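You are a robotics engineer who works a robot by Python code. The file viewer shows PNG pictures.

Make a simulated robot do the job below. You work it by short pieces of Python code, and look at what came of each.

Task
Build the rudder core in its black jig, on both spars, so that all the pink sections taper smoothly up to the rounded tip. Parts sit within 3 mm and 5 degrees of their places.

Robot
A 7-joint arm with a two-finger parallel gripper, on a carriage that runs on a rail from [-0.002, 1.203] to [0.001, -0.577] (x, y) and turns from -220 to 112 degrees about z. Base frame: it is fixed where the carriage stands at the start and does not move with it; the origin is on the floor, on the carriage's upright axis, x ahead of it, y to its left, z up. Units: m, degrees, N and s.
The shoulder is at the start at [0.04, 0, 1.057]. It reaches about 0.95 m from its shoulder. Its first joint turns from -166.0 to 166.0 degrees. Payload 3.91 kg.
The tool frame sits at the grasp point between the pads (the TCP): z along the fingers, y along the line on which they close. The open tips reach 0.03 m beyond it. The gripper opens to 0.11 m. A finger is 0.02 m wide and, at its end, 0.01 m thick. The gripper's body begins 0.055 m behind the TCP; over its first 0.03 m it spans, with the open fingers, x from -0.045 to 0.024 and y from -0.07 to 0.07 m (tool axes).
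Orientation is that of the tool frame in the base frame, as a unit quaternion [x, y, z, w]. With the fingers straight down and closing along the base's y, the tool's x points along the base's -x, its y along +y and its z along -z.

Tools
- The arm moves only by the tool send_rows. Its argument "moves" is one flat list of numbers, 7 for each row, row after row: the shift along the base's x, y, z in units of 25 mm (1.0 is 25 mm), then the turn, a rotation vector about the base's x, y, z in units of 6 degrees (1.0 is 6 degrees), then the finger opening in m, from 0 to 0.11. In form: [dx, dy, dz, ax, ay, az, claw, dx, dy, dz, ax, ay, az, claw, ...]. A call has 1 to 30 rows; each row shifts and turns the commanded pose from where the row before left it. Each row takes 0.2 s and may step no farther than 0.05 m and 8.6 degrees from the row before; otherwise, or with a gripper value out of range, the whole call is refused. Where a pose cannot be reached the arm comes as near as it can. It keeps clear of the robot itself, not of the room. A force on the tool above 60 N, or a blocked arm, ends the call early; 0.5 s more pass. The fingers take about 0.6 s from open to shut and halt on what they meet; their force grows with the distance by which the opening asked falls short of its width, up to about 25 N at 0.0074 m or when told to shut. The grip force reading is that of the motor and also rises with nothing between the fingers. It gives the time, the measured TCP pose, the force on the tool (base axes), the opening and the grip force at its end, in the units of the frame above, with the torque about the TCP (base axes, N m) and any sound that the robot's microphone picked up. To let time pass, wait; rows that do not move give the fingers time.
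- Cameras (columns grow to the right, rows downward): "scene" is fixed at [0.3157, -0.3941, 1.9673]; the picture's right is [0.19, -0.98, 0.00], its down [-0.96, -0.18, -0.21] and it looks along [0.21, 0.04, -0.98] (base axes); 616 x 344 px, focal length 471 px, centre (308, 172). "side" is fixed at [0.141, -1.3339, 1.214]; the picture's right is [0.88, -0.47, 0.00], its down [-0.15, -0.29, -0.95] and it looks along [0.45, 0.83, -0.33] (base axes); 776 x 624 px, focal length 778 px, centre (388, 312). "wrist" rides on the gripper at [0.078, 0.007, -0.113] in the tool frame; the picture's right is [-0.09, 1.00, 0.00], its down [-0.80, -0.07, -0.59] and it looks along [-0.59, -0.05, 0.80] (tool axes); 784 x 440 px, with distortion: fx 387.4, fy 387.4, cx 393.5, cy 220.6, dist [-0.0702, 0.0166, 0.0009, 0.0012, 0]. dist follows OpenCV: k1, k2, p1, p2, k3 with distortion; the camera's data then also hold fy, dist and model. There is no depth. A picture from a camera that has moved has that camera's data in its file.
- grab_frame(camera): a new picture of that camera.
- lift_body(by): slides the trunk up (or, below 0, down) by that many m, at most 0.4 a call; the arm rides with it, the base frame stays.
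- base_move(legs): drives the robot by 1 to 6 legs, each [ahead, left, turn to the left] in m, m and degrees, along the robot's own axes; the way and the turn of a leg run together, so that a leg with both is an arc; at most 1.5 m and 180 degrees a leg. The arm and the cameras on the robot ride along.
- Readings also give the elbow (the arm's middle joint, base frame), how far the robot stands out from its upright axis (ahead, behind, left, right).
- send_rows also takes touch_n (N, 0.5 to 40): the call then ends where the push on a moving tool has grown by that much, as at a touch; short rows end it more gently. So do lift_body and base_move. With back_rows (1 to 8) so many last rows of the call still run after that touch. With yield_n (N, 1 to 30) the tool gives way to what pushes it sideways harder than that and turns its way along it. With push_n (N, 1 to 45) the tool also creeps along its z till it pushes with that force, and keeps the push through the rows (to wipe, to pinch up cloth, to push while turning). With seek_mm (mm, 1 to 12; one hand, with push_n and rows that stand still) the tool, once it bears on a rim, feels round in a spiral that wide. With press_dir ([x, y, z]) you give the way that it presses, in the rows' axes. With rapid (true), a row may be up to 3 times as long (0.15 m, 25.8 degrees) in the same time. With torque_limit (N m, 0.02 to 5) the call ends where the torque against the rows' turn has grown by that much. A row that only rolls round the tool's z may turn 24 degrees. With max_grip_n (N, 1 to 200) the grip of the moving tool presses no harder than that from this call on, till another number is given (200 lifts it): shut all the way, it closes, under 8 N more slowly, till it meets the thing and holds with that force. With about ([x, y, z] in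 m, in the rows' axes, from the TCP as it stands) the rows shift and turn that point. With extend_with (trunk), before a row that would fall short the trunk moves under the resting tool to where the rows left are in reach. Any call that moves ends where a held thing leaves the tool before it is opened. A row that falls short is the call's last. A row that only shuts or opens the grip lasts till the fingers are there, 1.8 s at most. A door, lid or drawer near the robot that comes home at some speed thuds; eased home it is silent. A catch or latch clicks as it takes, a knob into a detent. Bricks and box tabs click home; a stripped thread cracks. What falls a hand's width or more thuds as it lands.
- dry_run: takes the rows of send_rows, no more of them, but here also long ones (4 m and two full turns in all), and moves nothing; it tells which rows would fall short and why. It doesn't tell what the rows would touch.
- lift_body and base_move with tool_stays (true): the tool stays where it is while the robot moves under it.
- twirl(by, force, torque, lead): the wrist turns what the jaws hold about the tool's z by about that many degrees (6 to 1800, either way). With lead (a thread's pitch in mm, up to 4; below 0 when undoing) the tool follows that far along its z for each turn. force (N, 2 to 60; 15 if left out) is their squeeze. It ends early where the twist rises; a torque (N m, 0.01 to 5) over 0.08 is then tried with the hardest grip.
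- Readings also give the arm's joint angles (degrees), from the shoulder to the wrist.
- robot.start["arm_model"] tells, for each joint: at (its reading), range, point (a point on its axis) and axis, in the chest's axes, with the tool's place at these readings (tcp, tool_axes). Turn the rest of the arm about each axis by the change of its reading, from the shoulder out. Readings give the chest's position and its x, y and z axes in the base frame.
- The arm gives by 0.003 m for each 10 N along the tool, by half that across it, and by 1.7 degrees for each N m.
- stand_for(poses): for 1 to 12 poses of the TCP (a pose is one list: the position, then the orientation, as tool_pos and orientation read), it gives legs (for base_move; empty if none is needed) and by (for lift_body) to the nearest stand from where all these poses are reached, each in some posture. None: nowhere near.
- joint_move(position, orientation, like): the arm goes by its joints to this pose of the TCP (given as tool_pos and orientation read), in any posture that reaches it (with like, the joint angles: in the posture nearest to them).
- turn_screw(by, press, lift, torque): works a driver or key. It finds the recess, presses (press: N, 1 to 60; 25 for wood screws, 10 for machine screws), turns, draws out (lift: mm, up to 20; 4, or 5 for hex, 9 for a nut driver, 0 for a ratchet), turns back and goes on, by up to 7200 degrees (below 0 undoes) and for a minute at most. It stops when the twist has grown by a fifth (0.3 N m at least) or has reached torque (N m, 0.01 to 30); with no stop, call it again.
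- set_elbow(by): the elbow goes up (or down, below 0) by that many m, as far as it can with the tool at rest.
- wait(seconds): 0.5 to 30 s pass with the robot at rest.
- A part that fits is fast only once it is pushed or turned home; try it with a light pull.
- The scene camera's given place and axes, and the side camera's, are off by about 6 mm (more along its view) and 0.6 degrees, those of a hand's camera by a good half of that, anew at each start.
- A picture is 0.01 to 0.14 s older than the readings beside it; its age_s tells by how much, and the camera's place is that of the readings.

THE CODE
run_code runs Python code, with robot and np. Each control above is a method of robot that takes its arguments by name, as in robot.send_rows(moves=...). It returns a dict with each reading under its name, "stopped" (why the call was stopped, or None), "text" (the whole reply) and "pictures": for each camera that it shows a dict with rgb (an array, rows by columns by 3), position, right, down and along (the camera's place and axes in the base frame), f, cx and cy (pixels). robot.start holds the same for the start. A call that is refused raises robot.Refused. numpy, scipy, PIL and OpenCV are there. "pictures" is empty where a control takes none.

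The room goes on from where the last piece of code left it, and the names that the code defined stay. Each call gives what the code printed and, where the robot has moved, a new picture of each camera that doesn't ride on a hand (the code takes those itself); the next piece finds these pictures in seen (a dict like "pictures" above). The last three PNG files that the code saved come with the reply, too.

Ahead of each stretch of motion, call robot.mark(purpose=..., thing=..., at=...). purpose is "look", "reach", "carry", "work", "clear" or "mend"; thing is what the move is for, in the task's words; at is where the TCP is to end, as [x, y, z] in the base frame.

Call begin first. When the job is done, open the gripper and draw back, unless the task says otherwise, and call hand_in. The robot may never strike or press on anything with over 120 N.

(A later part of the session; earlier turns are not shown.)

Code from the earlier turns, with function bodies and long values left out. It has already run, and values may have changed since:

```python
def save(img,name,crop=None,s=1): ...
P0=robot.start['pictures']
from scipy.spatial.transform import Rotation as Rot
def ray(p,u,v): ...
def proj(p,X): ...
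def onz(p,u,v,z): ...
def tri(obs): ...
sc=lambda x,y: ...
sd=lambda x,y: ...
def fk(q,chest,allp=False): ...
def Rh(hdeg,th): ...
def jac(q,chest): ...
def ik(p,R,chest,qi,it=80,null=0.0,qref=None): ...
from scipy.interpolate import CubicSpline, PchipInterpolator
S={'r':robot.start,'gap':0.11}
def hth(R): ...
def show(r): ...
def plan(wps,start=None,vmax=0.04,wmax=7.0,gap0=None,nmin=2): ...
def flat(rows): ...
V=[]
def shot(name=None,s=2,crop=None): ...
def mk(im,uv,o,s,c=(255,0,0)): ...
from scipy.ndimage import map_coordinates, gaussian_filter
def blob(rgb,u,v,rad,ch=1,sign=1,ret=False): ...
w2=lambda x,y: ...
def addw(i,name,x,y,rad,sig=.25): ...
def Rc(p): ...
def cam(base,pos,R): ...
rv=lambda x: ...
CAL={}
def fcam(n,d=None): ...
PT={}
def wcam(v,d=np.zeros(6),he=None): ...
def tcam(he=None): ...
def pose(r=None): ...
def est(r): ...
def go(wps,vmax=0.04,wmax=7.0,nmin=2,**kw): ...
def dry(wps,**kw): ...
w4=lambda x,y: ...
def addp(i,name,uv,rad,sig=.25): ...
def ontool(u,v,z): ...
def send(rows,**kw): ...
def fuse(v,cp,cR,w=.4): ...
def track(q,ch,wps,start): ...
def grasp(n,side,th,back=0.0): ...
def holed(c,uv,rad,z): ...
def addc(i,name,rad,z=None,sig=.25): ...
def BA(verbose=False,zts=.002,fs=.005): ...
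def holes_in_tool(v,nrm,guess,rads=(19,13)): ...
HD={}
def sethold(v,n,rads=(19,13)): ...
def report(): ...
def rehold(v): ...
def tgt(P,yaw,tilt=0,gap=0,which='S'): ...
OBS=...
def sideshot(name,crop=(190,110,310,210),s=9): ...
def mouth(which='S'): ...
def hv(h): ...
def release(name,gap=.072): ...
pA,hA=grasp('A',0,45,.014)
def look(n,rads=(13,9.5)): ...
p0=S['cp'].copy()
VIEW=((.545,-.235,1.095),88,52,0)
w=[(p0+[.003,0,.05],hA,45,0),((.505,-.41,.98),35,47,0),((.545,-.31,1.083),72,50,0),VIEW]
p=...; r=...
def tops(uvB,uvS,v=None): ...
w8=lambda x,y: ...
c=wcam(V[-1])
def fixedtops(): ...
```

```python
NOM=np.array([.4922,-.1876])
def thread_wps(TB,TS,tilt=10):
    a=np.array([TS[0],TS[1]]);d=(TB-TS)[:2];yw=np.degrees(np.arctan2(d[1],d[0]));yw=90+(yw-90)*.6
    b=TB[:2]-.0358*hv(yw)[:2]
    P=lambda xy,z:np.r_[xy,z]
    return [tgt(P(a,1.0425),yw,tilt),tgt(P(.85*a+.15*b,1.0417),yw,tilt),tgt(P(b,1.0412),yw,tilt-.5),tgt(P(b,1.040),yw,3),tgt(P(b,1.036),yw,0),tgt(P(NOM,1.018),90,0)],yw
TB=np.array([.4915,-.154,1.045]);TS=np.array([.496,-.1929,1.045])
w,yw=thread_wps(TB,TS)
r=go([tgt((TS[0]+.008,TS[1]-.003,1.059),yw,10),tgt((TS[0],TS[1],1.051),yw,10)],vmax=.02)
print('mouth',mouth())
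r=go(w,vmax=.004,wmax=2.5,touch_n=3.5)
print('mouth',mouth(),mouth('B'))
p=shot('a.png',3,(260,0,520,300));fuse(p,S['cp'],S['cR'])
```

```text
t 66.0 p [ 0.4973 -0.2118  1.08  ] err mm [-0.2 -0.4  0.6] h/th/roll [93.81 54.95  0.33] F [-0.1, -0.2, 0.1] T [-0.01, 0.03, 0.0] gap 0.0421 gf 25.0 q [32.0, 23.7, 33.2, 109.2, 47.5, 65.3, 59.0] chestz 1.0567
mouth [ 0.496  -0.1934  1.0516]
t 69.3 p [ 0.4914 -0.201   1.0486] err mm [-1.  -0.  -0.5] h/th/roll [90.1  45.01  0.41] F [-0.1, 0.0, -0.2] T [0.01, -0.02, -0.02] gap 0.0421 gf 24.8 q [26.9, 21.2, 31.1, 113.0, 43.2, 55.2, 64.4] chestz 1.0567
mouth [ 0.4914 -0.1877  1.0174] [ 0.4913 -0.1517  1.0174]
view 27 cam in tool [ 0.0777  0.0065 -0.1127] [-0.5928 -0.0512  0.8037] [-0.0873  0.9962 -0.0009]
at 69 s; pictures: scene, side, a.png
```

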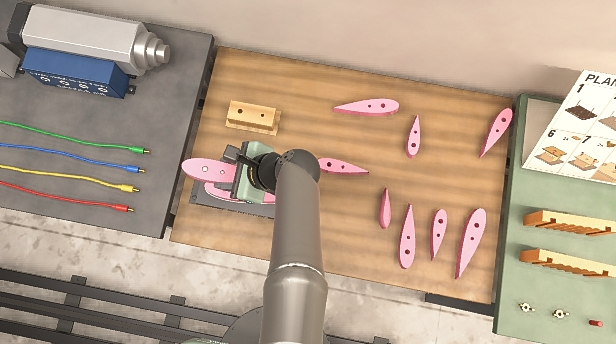

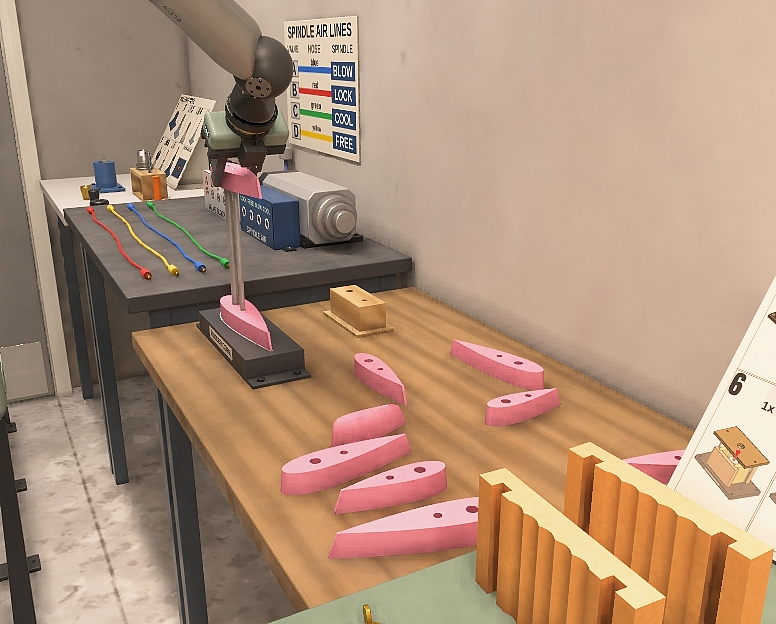

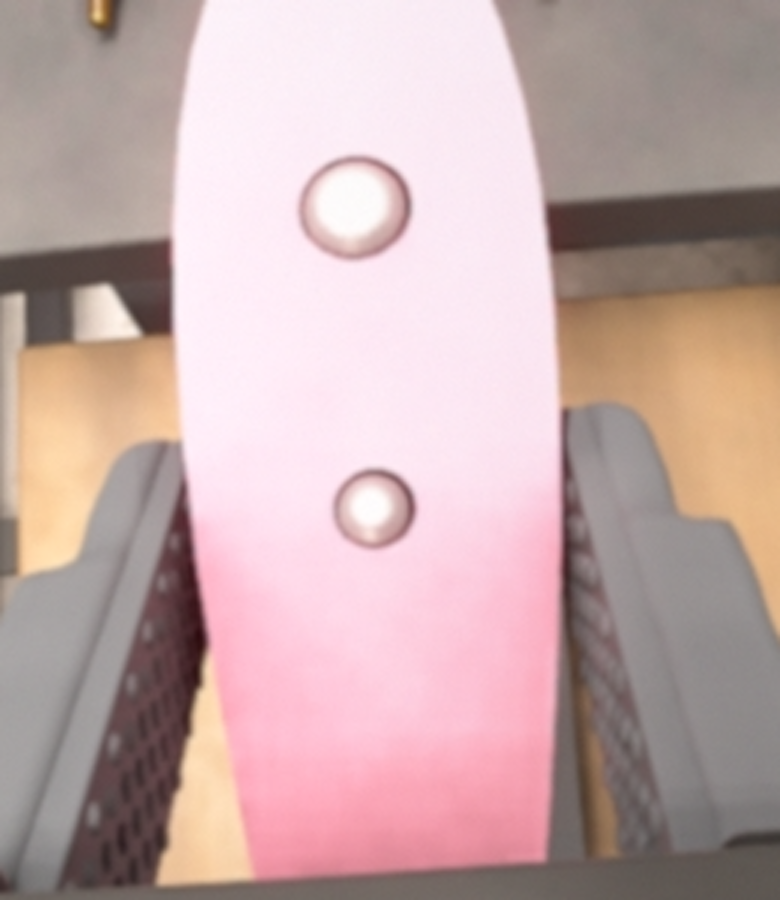

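```python
NOM=np.array([.4923,-.1875])
def seat(k,yaw=90):
    z=.794+.026*k
    r=go([tgt(np.r_[NOM,z+.011],yaw,0)],vmax=.025)
    if r['stopped'] or np.linalg.norm(r['contact_force'])>4: return r
    r=go([tgt(np.r_[NOM,z-.006],yaw,0)],vmax=.005,touch_n=3)
    print('mouth',mouth(),mouth('B'),'expected z',z);return r
r=seat(1)
p=shot('a.png',2);fuse(p,S['cp'],S['cR']);sideshot('b.png',(185,220,325,400),6);
```

```text
t 71.7 p [ 0.4925 -0.2007  0.8612] err mm [ 0.   0.2 -0.9] h/th/roll [90.1  45.01  0.43] F [-0.7, -0.8, -0.8] T [-0.01, -0.03, -0.03] gap 0.0421 gf 24.6 q [26.1, 45.2, 30.7, 116.3, 45.9, 34.0, 45.7] chestz 1.0578
t 73.4 p [ 0.4923 -0.2008  0.8508] err mm [-0.2  0.1  0. ] h/th/roll [90.11 45.15  0.34] F [0.2, -0.6, 0.1] T [0.07, 0.01, 0.01] gap 0.0421 gf 25.2 q [26.1, 46.9, 30.6, 115.9, 46.1, 33.2, 44.7] chestz 1.0577
  >> 6 rows ["stopped in row 5: the force on the tool changed by as much as was asked; the commanded pose now lies on the row's line, as far along as the tool got"]
mouth [ 0.4922 -0.1874  0.8197] [ 0.4921 -0.1514  0.8197] expected z 0.8200000000000001
view 28 cam in tool [ 0.0792  0.0075 -0.1137] [-0.592  -0.0504  0.8044] [-0.0873  0.9961 -0.0017]
at 73 s; pictures: scene, side, a.png, b.png
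```

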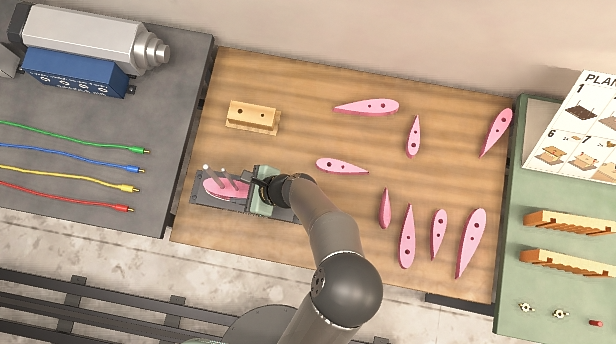

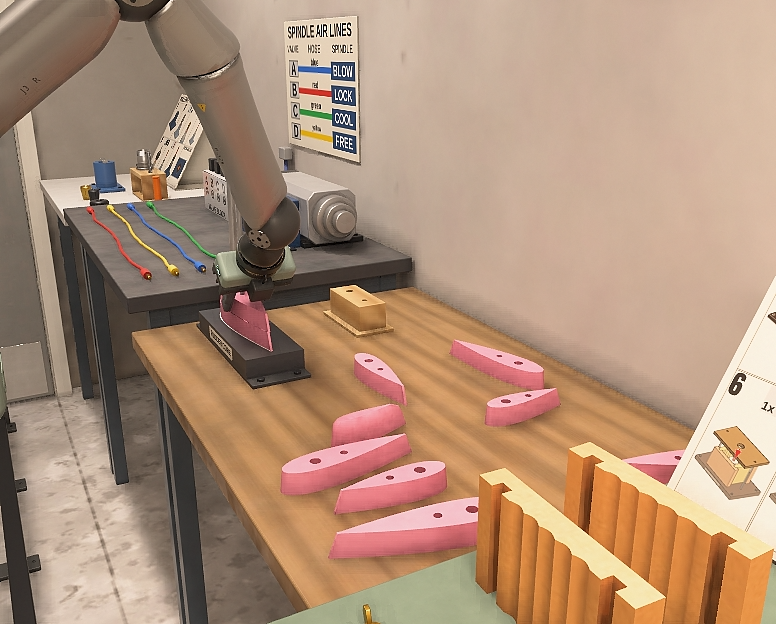

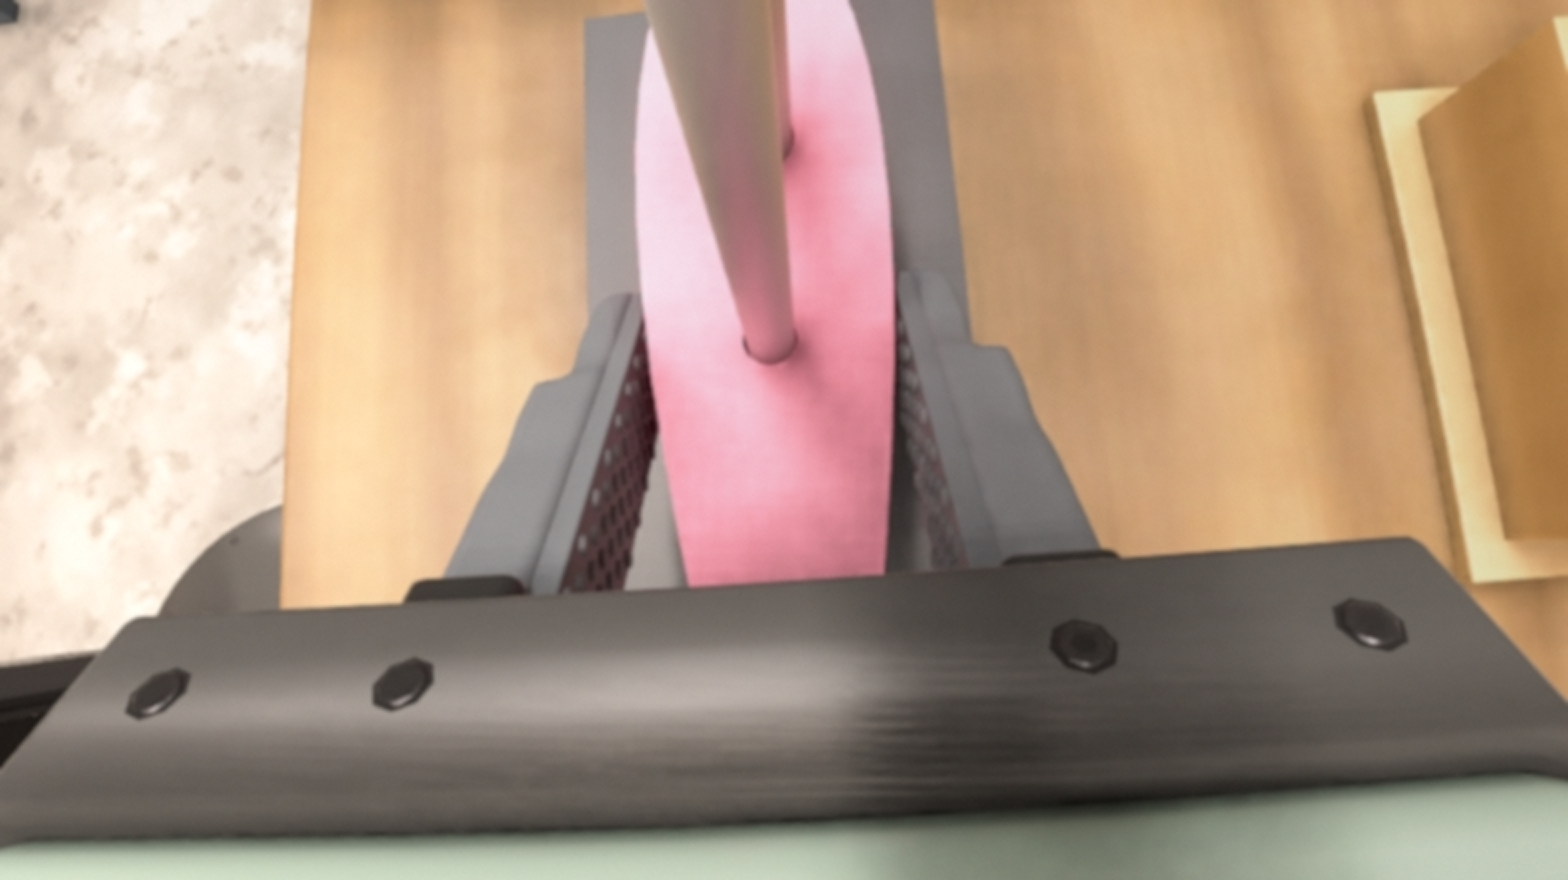

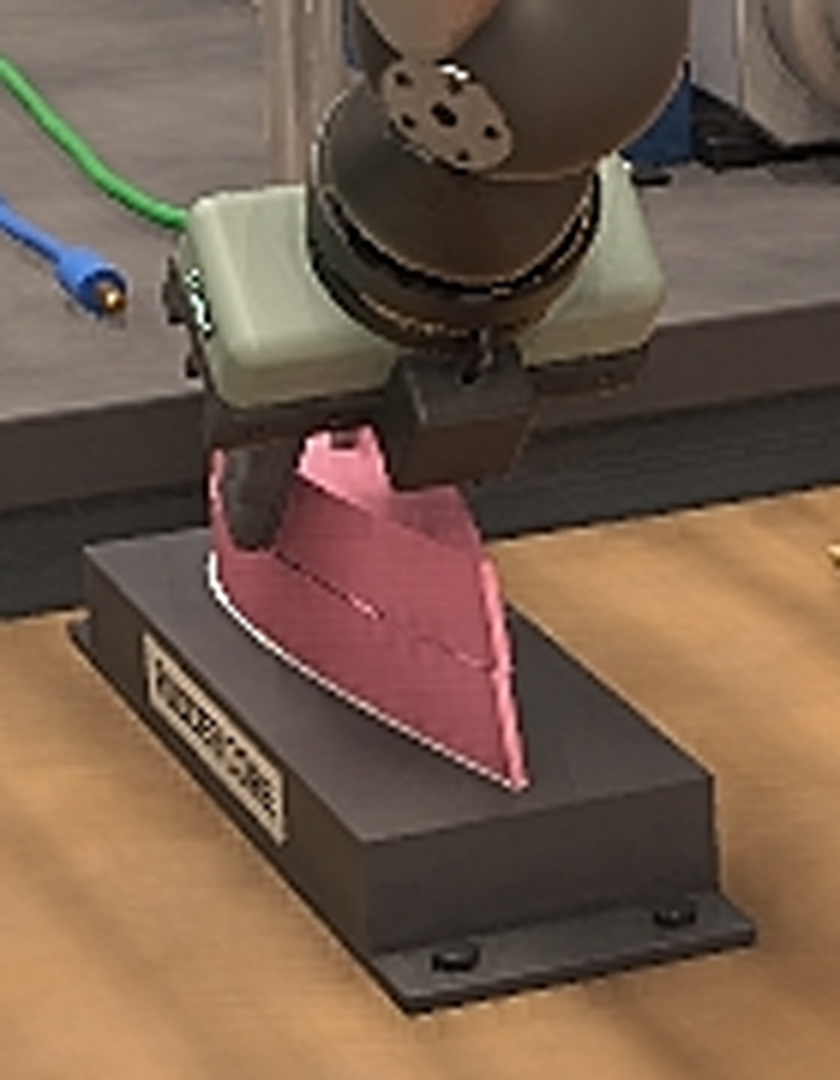

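```python
release('second pink section',.07)
pI,hI=grasp('I',0,45,.014);print(pI,hI)
p0=S['cp'].copy()
w=[(p0+[0,-.05,.04],88,45,.07),((.485,-.50,.91),40,45,.07),(pI+[-.003,.04,.075],hI+3,45,.066),(pI+[-.001,0,.035],hI,45,.064),(pI,hI,45,.062)]
if 'every row' in dry(w)['text']:
    robot.mark(purpose='reach',thing='third pink section',at=[float(x) for x in pI])
    r=go(w)
    p=shot('a.png');fuse(p,S['cp'],S['cR']);L=look('I',(19,13));fixedtops()
```

```text
t 74.0 p [ 0.4931 -0.2015  0.8507] err mm [ 0.6 -0.7 -0.1] h/th/roll [90.17 45.16  0.36] F [0.1, 0.4, -0.2] T [-0.03, 0.02, 0.01] gap 0.0701 gf 0.1 q [26.2, 46.9, 30.6, 115.9, 46.0, 33.3, 44.6] chestz 1.0578
  >> 1 rows ['mean force: [0.13, 0.34, 0.37]']
[ 0.4791 -0.7772  0.789 ] -11.402087734498298
21 rows
every row is in reach
t 78.8 p [ 0.4792 -0.779   0.7889] err mm [ 0.  -1.9 -0.1] h/th/roll [-11.11  45.07   0.36] F [-0.6, 0.6, 0.5] T [0.01, 0.0, 0.01] gap 0.0622 gf 0.0 q [65.0, 55.2, 14.0, 102.6, 112.7, 22.6, 22.5] chestz 1.0583
view 29 cam in tool [ 0.0789  0.007  -0.1132] [-0.5927 -0.0533  0.8037] [-0.0889  0.996   0.0005]
I_B [ 0.5225 -0.7861] diff mm [-5.6  0.9] [ 5.63 23.37]
I_S [ 0.4948 -0.7832] diff mm [ 2.  -3.3] [ 7.9  11.96]
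spacing 27.81
scene tops [ 0.4965 -0.1519  1.045 ] [ 0.4971 -0.1884  1.045 ]
at 79 s; pictures: scene, side, a.png
```

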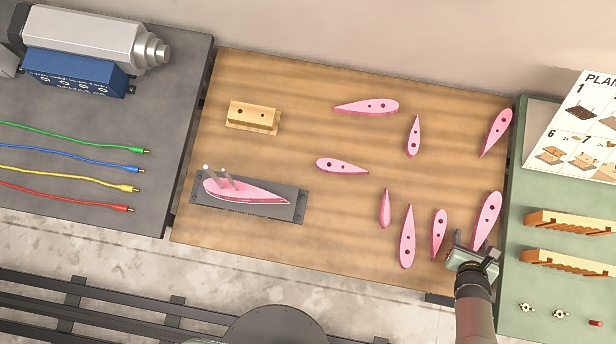

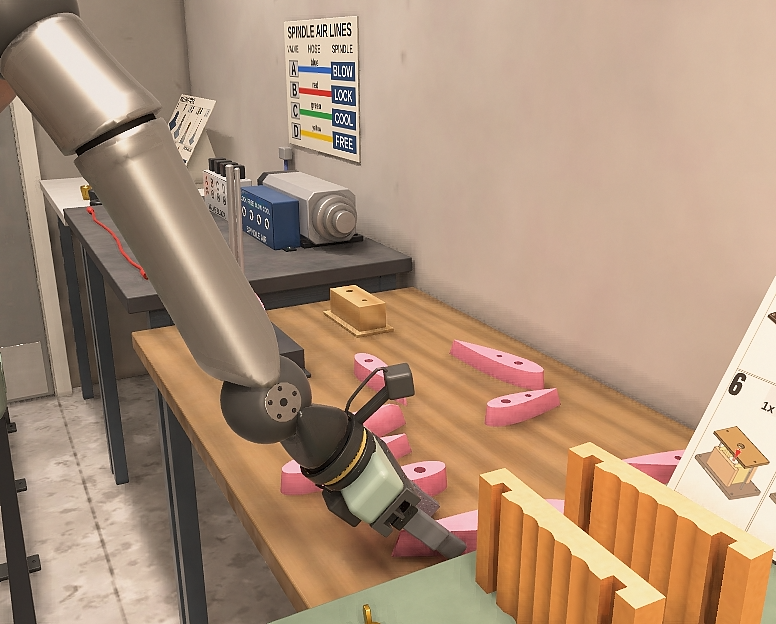

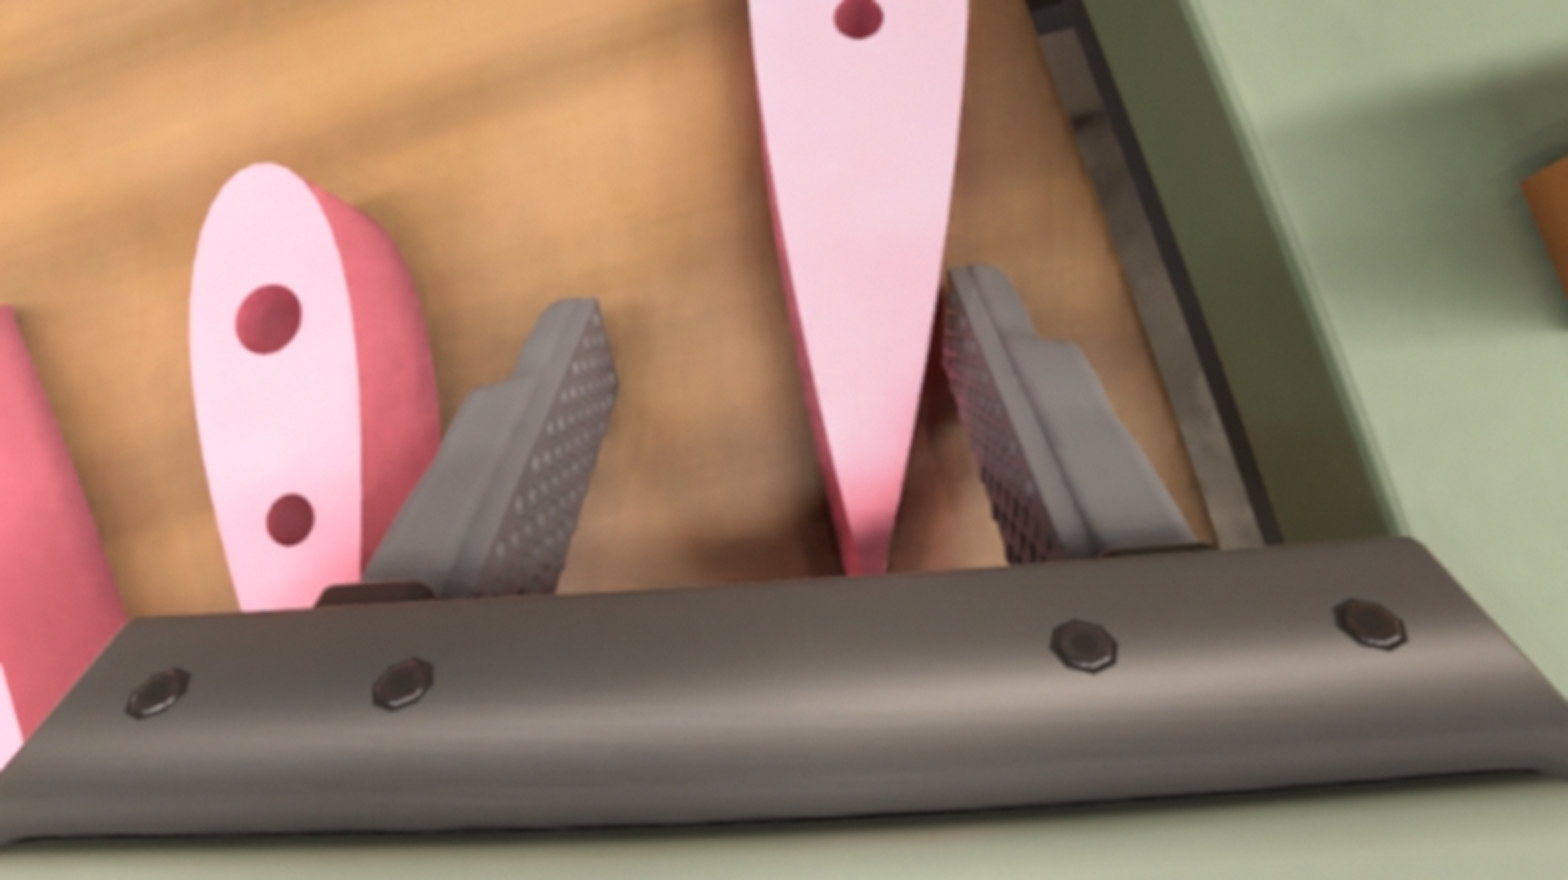

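```python
a=seen['scene']['rgb'];save(a,'a.png',(420,170,540,300),8)
d=np.abs(a.astype(int)-P0['scene']['rgb']).max(2).astype(np.uint8);save(np.clip(d.astype(int)*2,0,255).astype(np.uint8),'b.png',(170,40,616,344),3)
c=wcam(V[-1])
for n in('H_B','H_S'): print(n,holed(c,proj(c,PT[n])[0],17 if n=='H_B' else 13,CAL['zs']),PT[n])
print('I_S',holed(c,w2(858,16),12,CAL['zs']))
for l,rr in[((751,20),(968,5)),((775,200),(955,190)),((812,380),(918,372)),((850,555),(889,552))]:
    A_,B_=onz(c,*w2(*l),CAL['zs']),onz(c,*w2(*rr),CAL['zs']);print((A_+B_)/2,np.linalg.norm(A_-B_))
for z in(.795,.80,.805,.81): print(z,onz(c,*w2(1165,0),z),onz(c,*w2(1405,535),z))
print('table edge',onz(c,*w2(1027,0),.7595),onz(c,*w2(1210,535),.7595))
for z in(.75,.76,.77): print(z,onz(c,*w2(1088,0),z),onz(c,*w2(1283,540),z))
```

```text
H_B (array([ 0.5202, -0.6974]), array([12.52, 12.56])) [ 0.5212 -0.697   0.7855]
H_S (array([ 0.4845, -0.6961]), array([8.55, 8.57])) [ 0.4852 -0.6957  0.7855]
I_S (array([ 0.5447, -0.8107]), array([ 8.32, 10.05]))
[ 0.5452 -0.811   0.7855] 0.038033637876701956
[ 0.5116 -0.8023  0.7855] 0.029856418368996055
[ 0.4819 -0.7939  0.7855] 0.01685508250431539
[ 0.4548 -0.7869  0.7855] 0.005996029270880486
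0.795 [ 0.5265 -0.8563  0.795 ] [ 0.4372 -0.8604  0.795 ]
0.8 [ 0.5233 -0.8529  0.8   ] [ 0.4381 -0.8568  0.8   ]
0.805 [ 0.5201 -0.8495  0.805 ] [ 0.4389 -0.8532  0.805 ]
0.81 [ 0.5169 -0.8461  0.81  ] [ 0.4398 -0.8496  0.81  ]
table edge [ 0.5572 -0.8525  0.7595] [ 0.4411 -0.8503  0.7595]
0.75 [ 0.56   -0.8703  0.75  ] [ 0.4353 -0.8686  0.75  ]
0.76 [ 0.5533 -0.8646  0.76  ] [ 0.4366 -0.863   0.76  ]
0.77 [ 0.5466 -0.8588  0.77  ] [ 0.4379 -0.8573  0.77  ]
at 79 s; pictures: a.png, b.png
```

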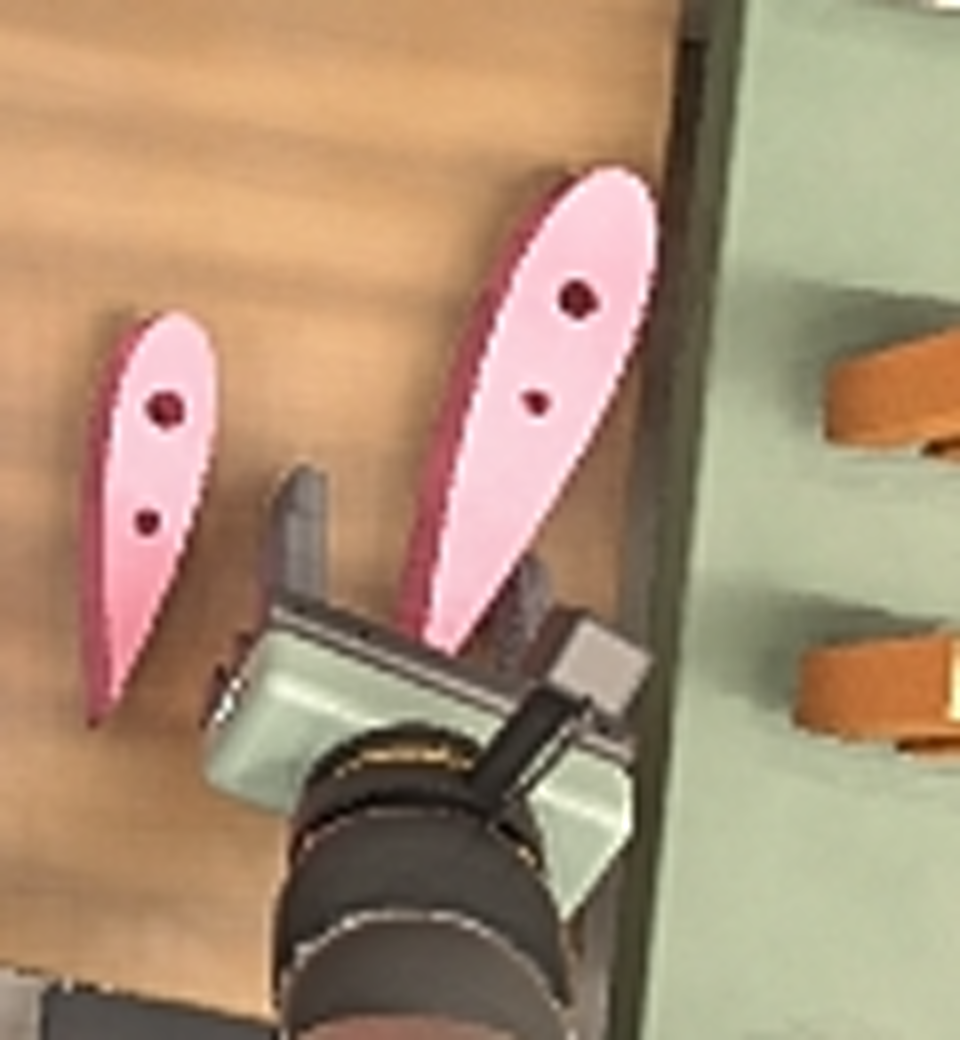

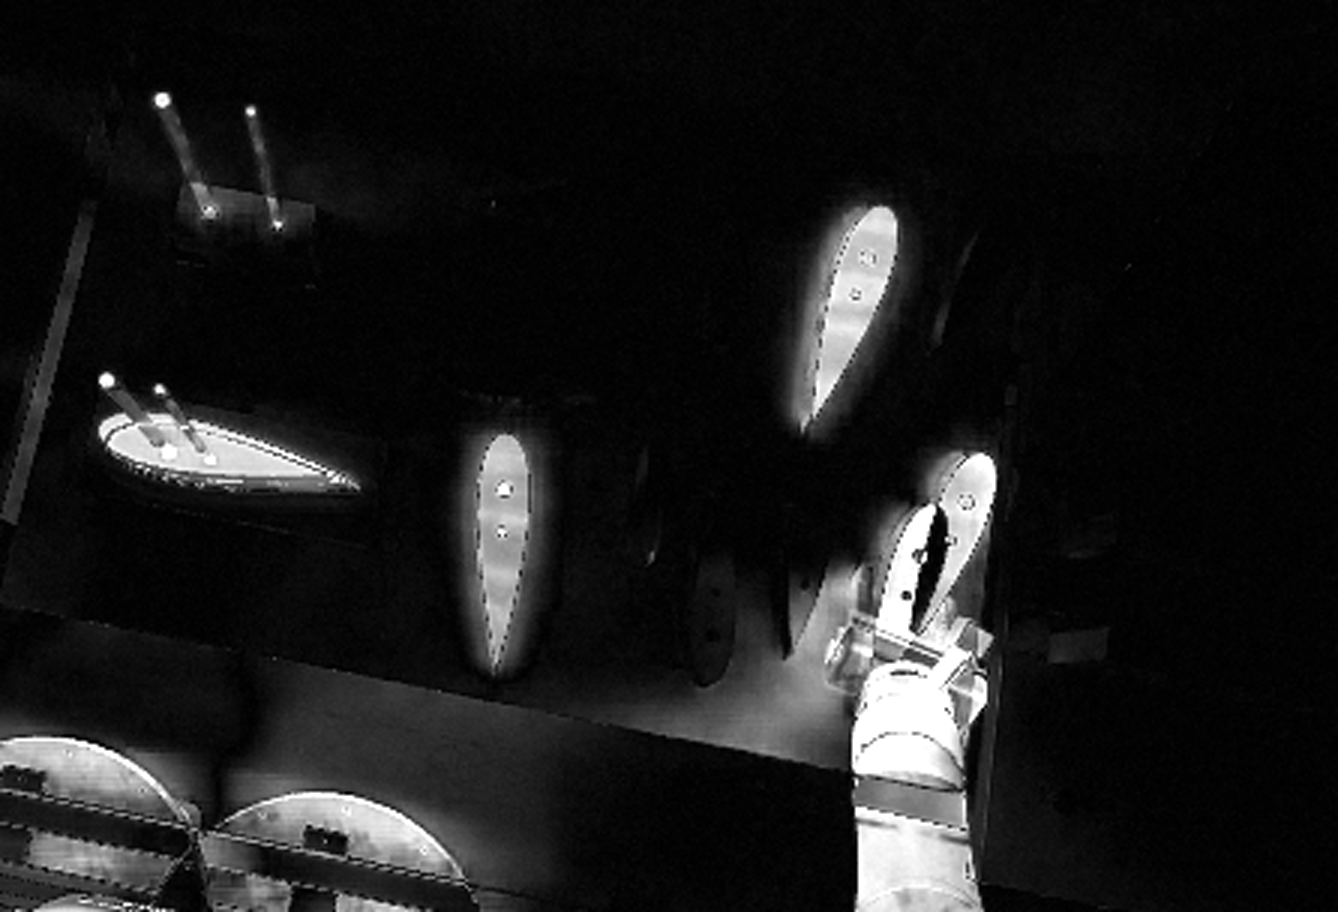

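```python
hold=S['h'];S['h']=90
rows,Q=plan(w,start=(p0,Rh(90,45)),gap0=.07);S['h']=hold
print(np.round(np.c_[(Q[-8:,:3]-pI)*1e3,Q[-8:,3],Q[-8:,5]*1e3],1))
sB=onz(fcam('scene'),420+578/8-.5,170+299/8-.5,CAL['zs']);sS=onz(fcam('scene'),420+535/8-.5,170+402/8-.5,CAL['zs']);print(sB,sS)
OBS=[o for o in OBS]  # old sightings of I stay for the fit only
PT0=dict(PT)
PT['I_S']=np.array([.5452,-.8109,CAL['zs']]);PT['I_B']=PT['I_S']+.036*hv(-15)
pI,hI=grasp('I',0,45,.0145);print(pI,hI)
robot.mark(purpose='mend',thing='third pink section',at=[float(x) for x in pI])
r=go([((.4785,-.789,.7895),-13,45,.058),((.497,-.7978,.7895),-15,45,.054),(pI+[0,.0003,.0005],hI,45,.05)],vmax=.008,wmax=2,touch_n=4)
p=shot('a.png');fuse(p,S['cp'],S['cR']);L=look('I',(19,13))
```

```text
[[  0.6 158.9 109.7  13.3  68.9]
 [ -0.7 128.6 103.2   6.5  68.3]
 [ -2.   95.1  94.3  -0.3  67.5]
 [ -2.9  58.3  82.1  -6.3  66.5]
 [ -2.6  23.3  65.6  -9.8  65.5]
 [ -1.    0.   35.9 -11.4  64. ]
 [ -0.3   0.   10.5 -11.4  62.6]
 [ -0.    0.    0.  -11.4  62. ]]
[ 0.5809 -0.8203  0.7855] [ 0.5458 -0.8105  0.7855]
[ 0.5312 -0.8071  0.789 ] -14.999999999999964
t 82.1 p [ 0.531  -0.8064  0.7911] err mm [-0.2  0.4  1.6] h/th/roll [-15.01  44.94   0.25] F [0.5, -0.1, 0.0] T [-0.06, -0.02, 0.0] gap 0.0506 gf 0.1 q [62.9, 59.3, 17.1, 92.2, 108.8, 15.2, 31.4] chestz 1.0583
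view 30 cam in tool [ 0.0776  0.0071 -0.1131] [-0.5927 -0.0516  0.8038] [-0.0875  0.9962 -0.0006]
I_B [ 0.5799 -0.8204] diff mm [-0.1 -0.1] [12.45 12.51]
I_S [ 0.5453 -0.8114] diff mm [ 0.1 -0.5] [8.55 8.6 ]
spacing 35.68
at 82 s; pictures: scene, side, a.png
```

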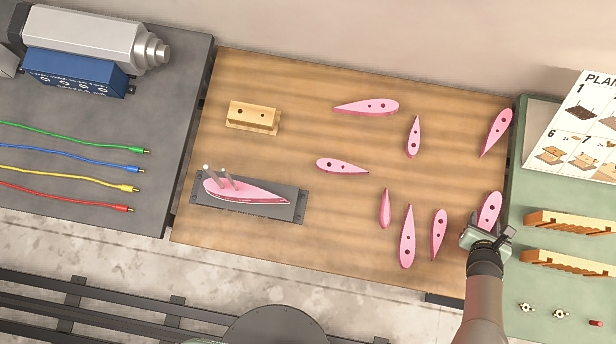

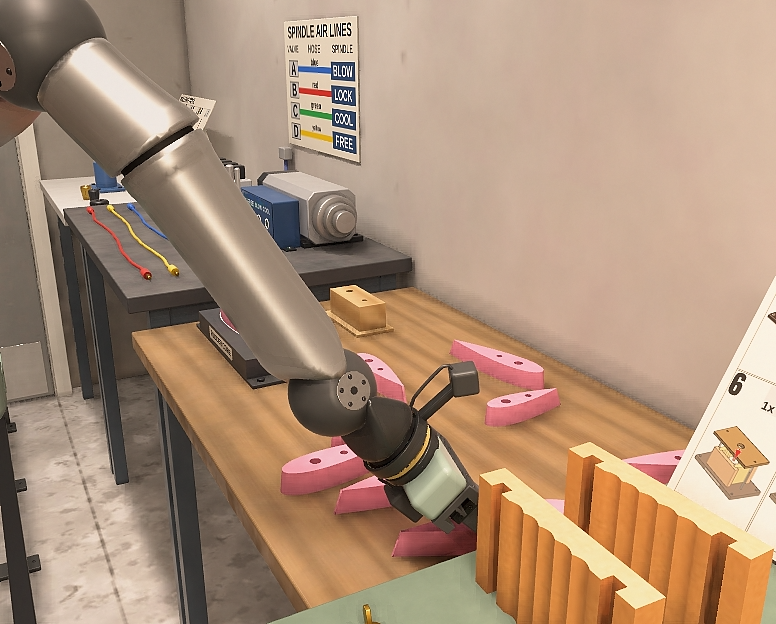

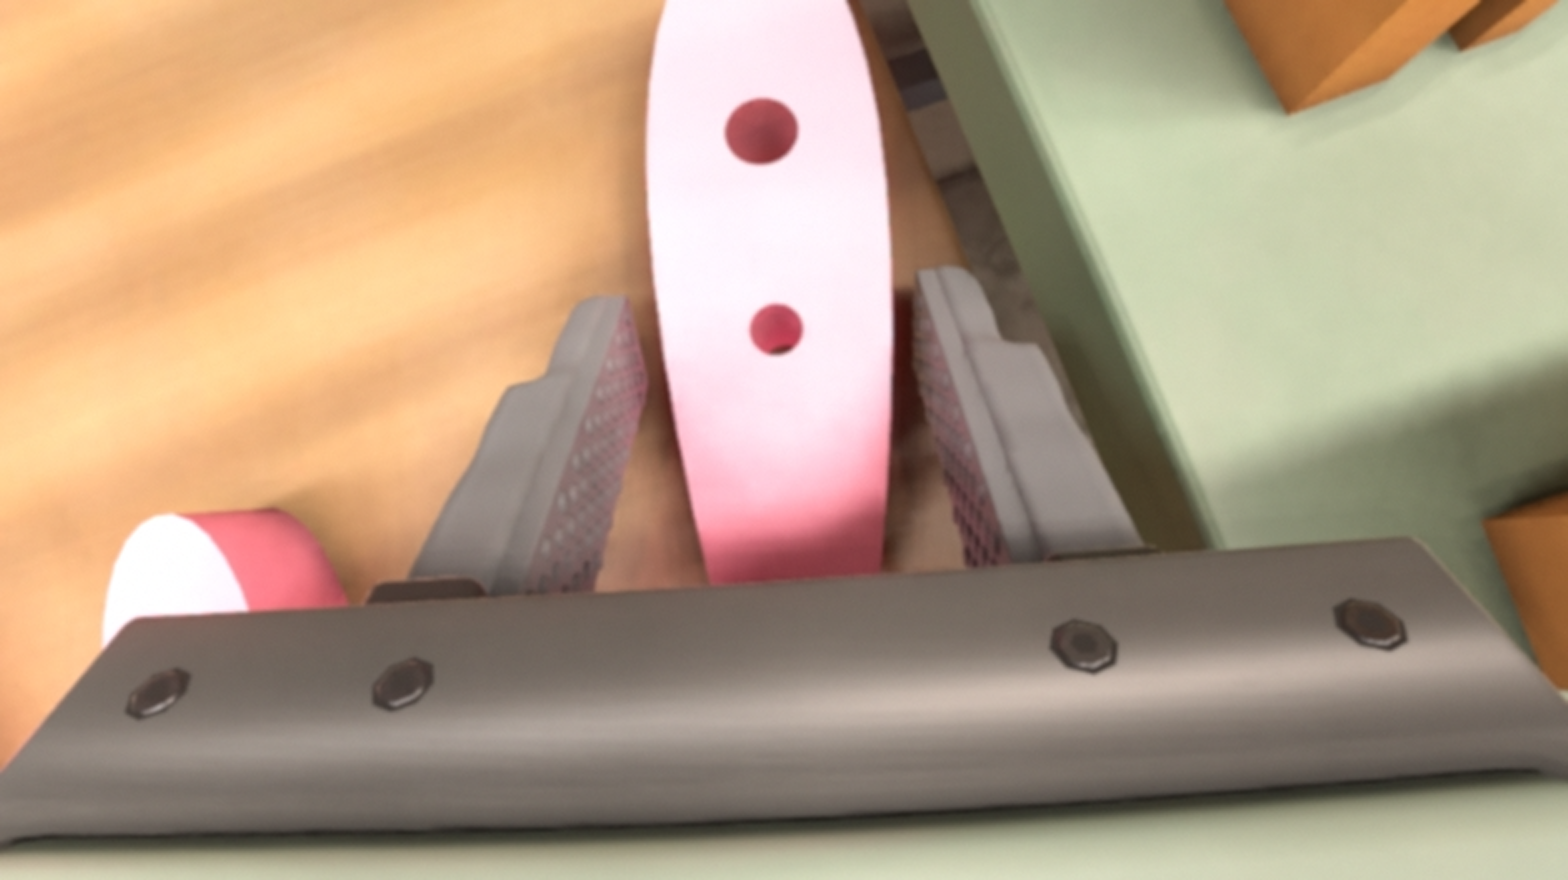

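```python
def plan(wps,start=None,vmax=0.04,wmax=7.0,gap0=None,nmin=2):
    """wps: (pos,h,th,gap[,step limit on the way to it]); speed changes are ramped"""
    p0,R0=start if start is not None else (S['cp'],S['cR'])
    h0,t0,_=hth(R0);h0+=360*np.round((S.get('h',h0)-h0)/360)
    g0=S['gap'] if gap0 is None else gap0
    K=np.array([np.r_[p0,h0,t0,g0]]+[np.r_[w[0],w[1],w[2],w[3]] for w in wps])
    cost=lambda D:np.maximum(np.linalg.norm(D[:,:3],axis=1)/vmax,np.hypot(D[:,3],D[:,4])/wmax)+1e-7
    s=np.r_[0,np.cumsum(cost(np.diff(K,axis=0)))]
    f=PchipInterpolator(s,K) if len(K)>2 else (lambda x:K[0]+np.outer(x/s[-1],K[1]-K[0]))
    ss=np.linspace(0,s[-1],1500);Q=f(ss);dl=cost(np.diff(Q,axis=0))
    lim=np.array([min(1,w[4]/vmax) if len(w)>4 else 1 for w in wps]);v=lim[np.clip(np.searchsorted(s,(ss[1:]+ss[:-1])/2)-1,0,len(wps)-1)].astype(float)
    acc=.36;v[0]=min(v[0],.2);v[-1]=min(v[-1],.12)
    for i in range(1,len(v)): v[i]=min(v[i],np.sqrt(v[i-1]**2+2*acc*dl[i]))
    for i in range(len(v)-2,-1,-1): v[i]=min(v[i],np.sqrt(v[i+1]**2+2*acc*dl[i]))
    T=np.r_[0,np.cumsum(dl/v)];n=max(nmin,int(np.ceil(T[-1])));u=np.linspace(0,1,n+1)
    Q=f(np.interp(u*T[-1],T,ss))
    E0=Rot.from_matrix(R0@Rh(h0,t0).T).as_rotvec()
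    Rs=[Rot.from_rotvec(E0*(1-ui)).as_matrix()@Rh(q[3],q[4]) for q,ui in zip(Q,u)]
    return np.array([np.r_[(Q[i,:3]-Q[i-1,:3])/0.025,np.degrees(Rot.from_matrix(Rs[i]@Rs[i-1].T).as_rotvec())/6,np.clip(Q[i,5],0,.11)] for i in range(1,len(Q))]),Q
r=send([[0,0,0,0,0,0,0.0]])
p=shot();fuse(p,S['cp'],S['cR']);sethold(p,'I');GV=p
TB,TS=fixedtops()
w2_,yw=thread_wps(TB,TS,6)
p0=S['cp'].copy()
w=[(p0+[0,.003,.04],hI,45,0,.02),((.525,-.72,.93),5,46,0),((.51,-.52,1.07),50,48,0),((.50,-.34,1.105),84,50,0),tgt((TS[0],TS[1]-.02,1.068),yw,6)+(.03,),tgt((TS[0],TS[1],1.052),yw,6)+(.012,)]
robot.mark(purpose='carry',thing='third pink section',at=[.492,-.201,.879])
if .033<r['finger_gap']<.044 and 'every row' in dry(w)['text']:
    r=go(w);print('mouth',mouth(),mouth('B'))
    p=shot('a.png',2);fuse(p,S['cp'],S['cR']);sideshot('b.png',(190,130,290,370),5)
```

```text
t 83.0 p [ 0.5318 -0.8074  0.7907] err mm [ 0.6 -0.6  1.2] h/th/roll [-14.92  45.     0.3 ] F [0.5, 0.7, 0.9] T [-0.02, -0.02, -0.02] gap 0.0398 gf 25.3 q [63.0, 59.4, 17.2, 92.0, 108.3, 15.1, 31.7] chestz 1.0583
  >> 1 rows ['mean force: [-0.05, -0.1, -0.06]']
view 31 cam in tool [ 0.0786  0.005  -0.1143] [-0.5921 -0.0537  0.804 ] [-0.0893  0.996   0.0007]
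scale 1.0092 diam [12.59 12.59  8.57  8.68]
in hand (h,left,up) mm: thick [50.78  0.39 -5.86] thin [14.78  0.04 -5.86] yaw 0.56 th 45.00
scene tops [ 0.4965 -0.1519  1.045 ] [ 0.4971 -0.1882  1.045 ]
25 rows
every row is in reach
t 88.4 p [ 0.496  -0.2069  1.0825] err mm [-1.3 -0.7  0.3] h/th/roll [90.19 50.83  0.05] F [-0.3, -0.6, -0.5] T [0.01, 0.01, -0.02] gap 0.0398 gf 24.6 q [36.3, 22.1, 39.9, 110.7, 44.1, 59.5, 65.4] chestz 1.0572
mouth [ 0.4958 -0.1889  1.0523] [ 0.4953 -0.1531  1.0559]
view 32 cam in tool [ 0.0795  0.0083 -0.1145] [-0.5929 -0.0524  0.8035] [-0.09    0.9958 -0.0016]
at 88 s; pictures: scene, side, a.png, b.png
```

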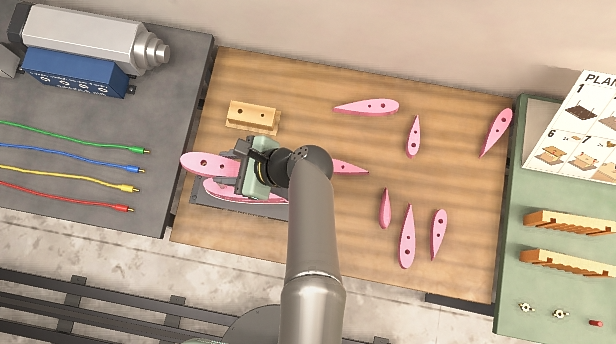

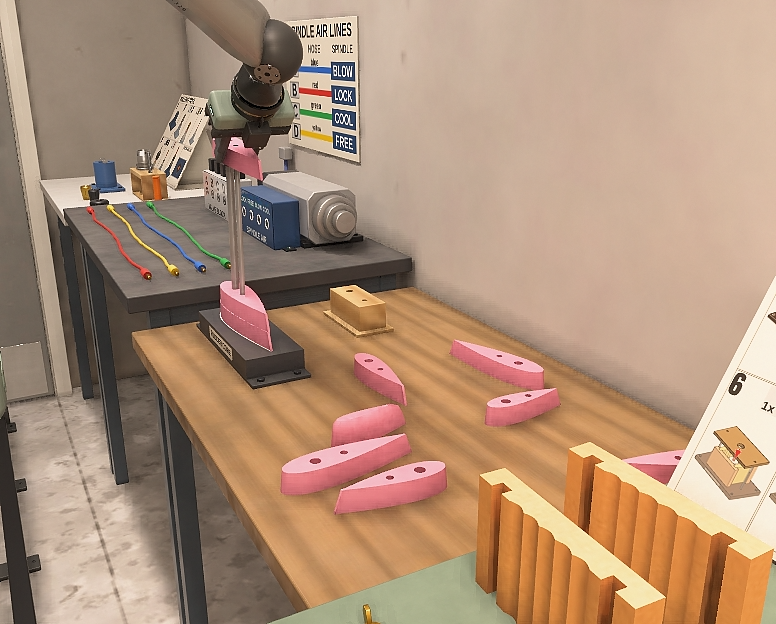

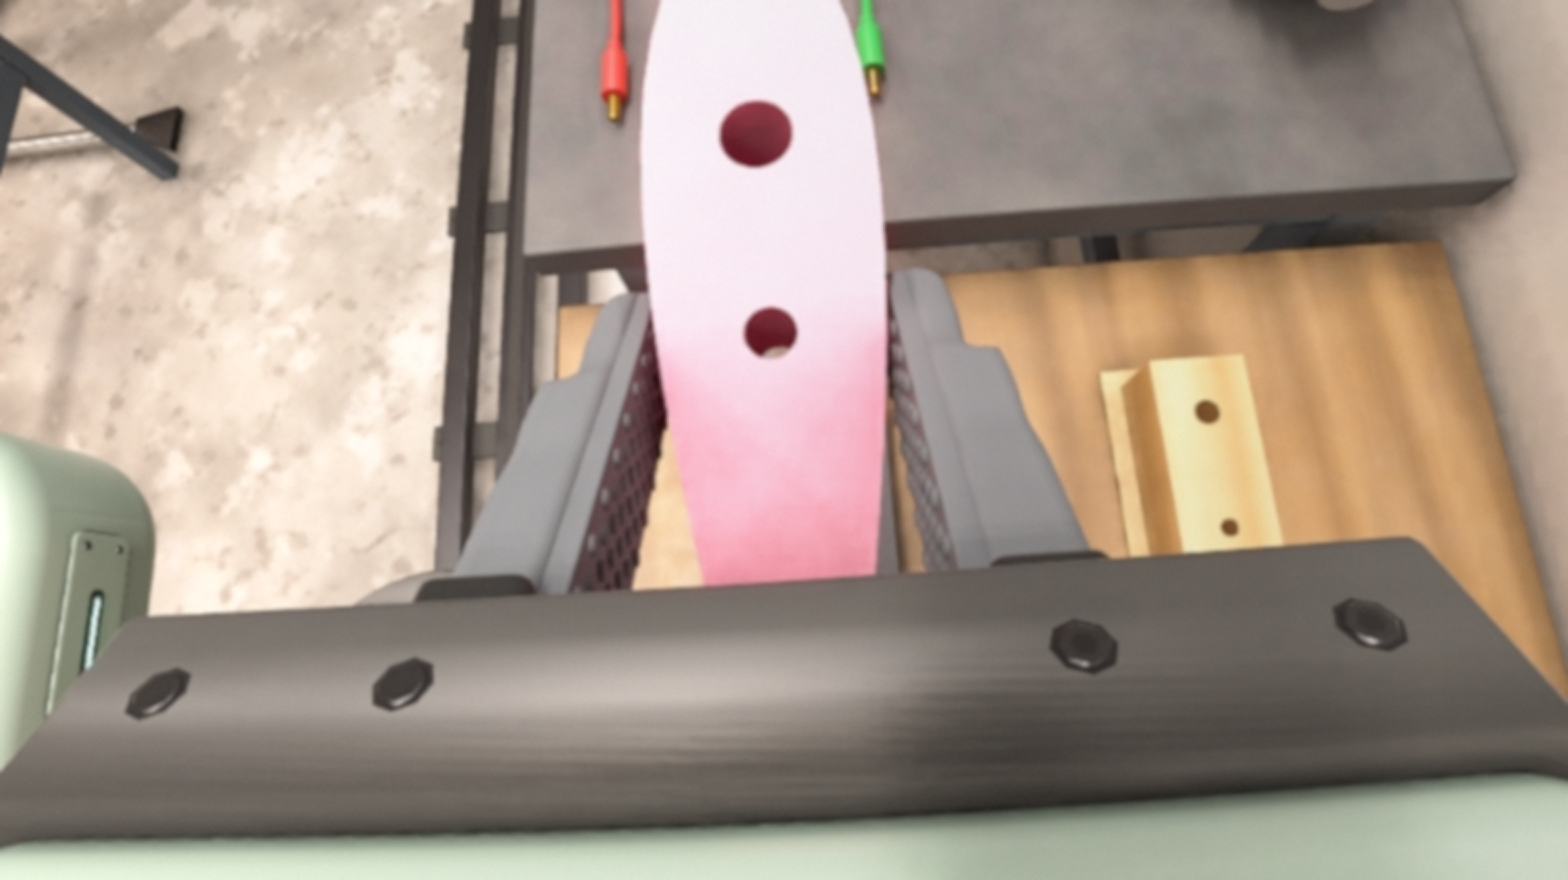

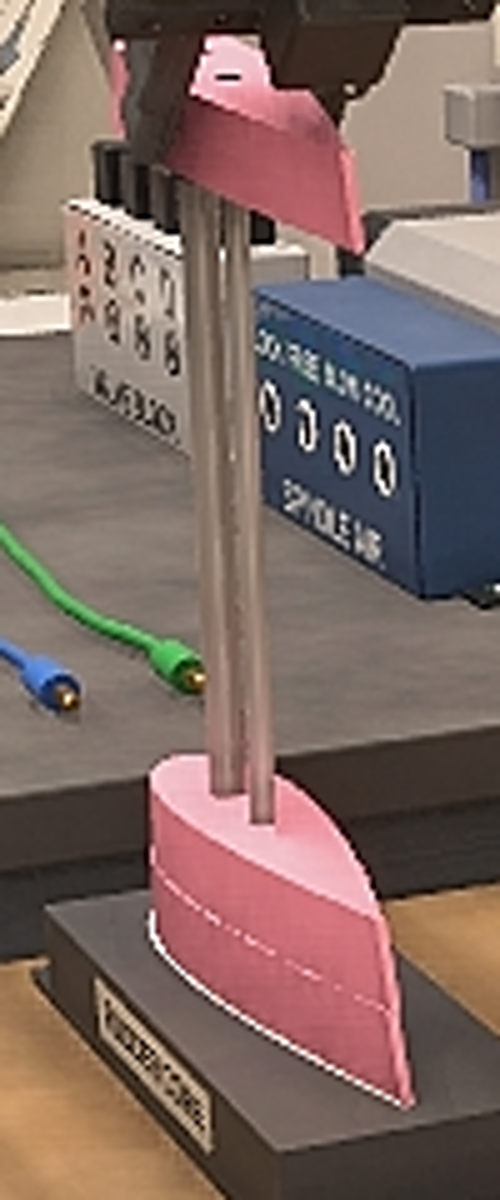

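```python
def standcheck(v=None):
    v=v or V[-1];c=wcam(v);e=onz(c,*blob(v['rgb'],*proj(c,PT['stS'])[0],4.5),PT['stS'][2])-PT['stS'];print('stand hole check mm',np.round(e*1e3,1));return e
standcheck()
o=np.array([.0006,.0003])
a=TS[:2]+o
r=go([tgt(np.r_[a,1.043],yw,4),tgt(np.r_[a,1.037],yw,0),tgt(np.r_[NOM,1.018],90,0)],vmax=.005,wmax=2.5,touch_n=3.5)
print('mouth',mouth(),mouth('B'))
p=shot('a.png',3,(260,0,520,300));fuse(p,S['cp'],S['cR'])
def through(v):
    c=tcam();val=[]
    for k in 'BS':
        u,w_=np.round(proj(c,HD[k])[0]).astype(int);val.append(float(v['rgb'][w_-3:w_+4,u-3:u+4,1].mean()))
    print('hole centres green',val);return min(val)>150
if not r['stopped'] and through(p):
    r=seat(2);sideshot('b.png',(185,200,325,400),5)
```

```text
stand hole check mm [-0.6  0.9  0. ]
t 90.7 p [ 0.4923 -0.2017  1.0493] err mm [ 0.1  0.6 -0.6] h/th/roll [89.76 45.01  0.03] F [1.0, 0.2, -1.1] T [0.0, -0.01, -0.02] gap 0.0398 gf 25.4 q [32.6, 22.7, 38.0, 112.8, 40.1, 53.6, 67.3] chestz 1.0572
mouth [ 0.4923 -0.1869  1.0174] [ 0.4921 -0.1509  1.0174]
view 33 cam in tool [ 0.0785  0.0076 -0.1142] [-0.5938 -0.0507  0.803 ] [-0.0861  0.9962 -0.0009]
hole centres green [237.18367346938774, 237.10204081632654]
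t 92.9 p [ 0.4903 -0.202   0.8881] err mm [-2.   0.3 -0.7] h/th/roll [89.31 45.    0.14] F [0.5, -0.6, -1.2] T [-0.04, 0.04, 0.02] gap 0.0398 gf 25.1 q [30.5, 42.9, 36.1, 117.2, 40.6, 34.0, 52.8] chestz 1.0568
t 94.6 p [ 0.4892 -0.2025  0.8772] err mm [-3.  -0.3  0. ] h/th/roll [89.3  45.08  0.17] F [0.5, -0.5, 0.0] T [0.04, 0.03, -0.03] gap 0.0398 gf 24.9 q [30.6, 44.4, 36.0, 117.3, 40.8, 32.9, 51.6] chestz 1.0567
  >> 6 rows ["stopped in row 6: the force on the tool changed by as much as was asked; the commanded pose now lies on the row's line, as far along as the tool got"]
mouth [ 0.4894 -0.1877  0.8454] [ 0.4895 -0.1517  0.8454] expected z 0.8460000000000001
at 95 s; pictures: scene, side, a.png, b.png
```

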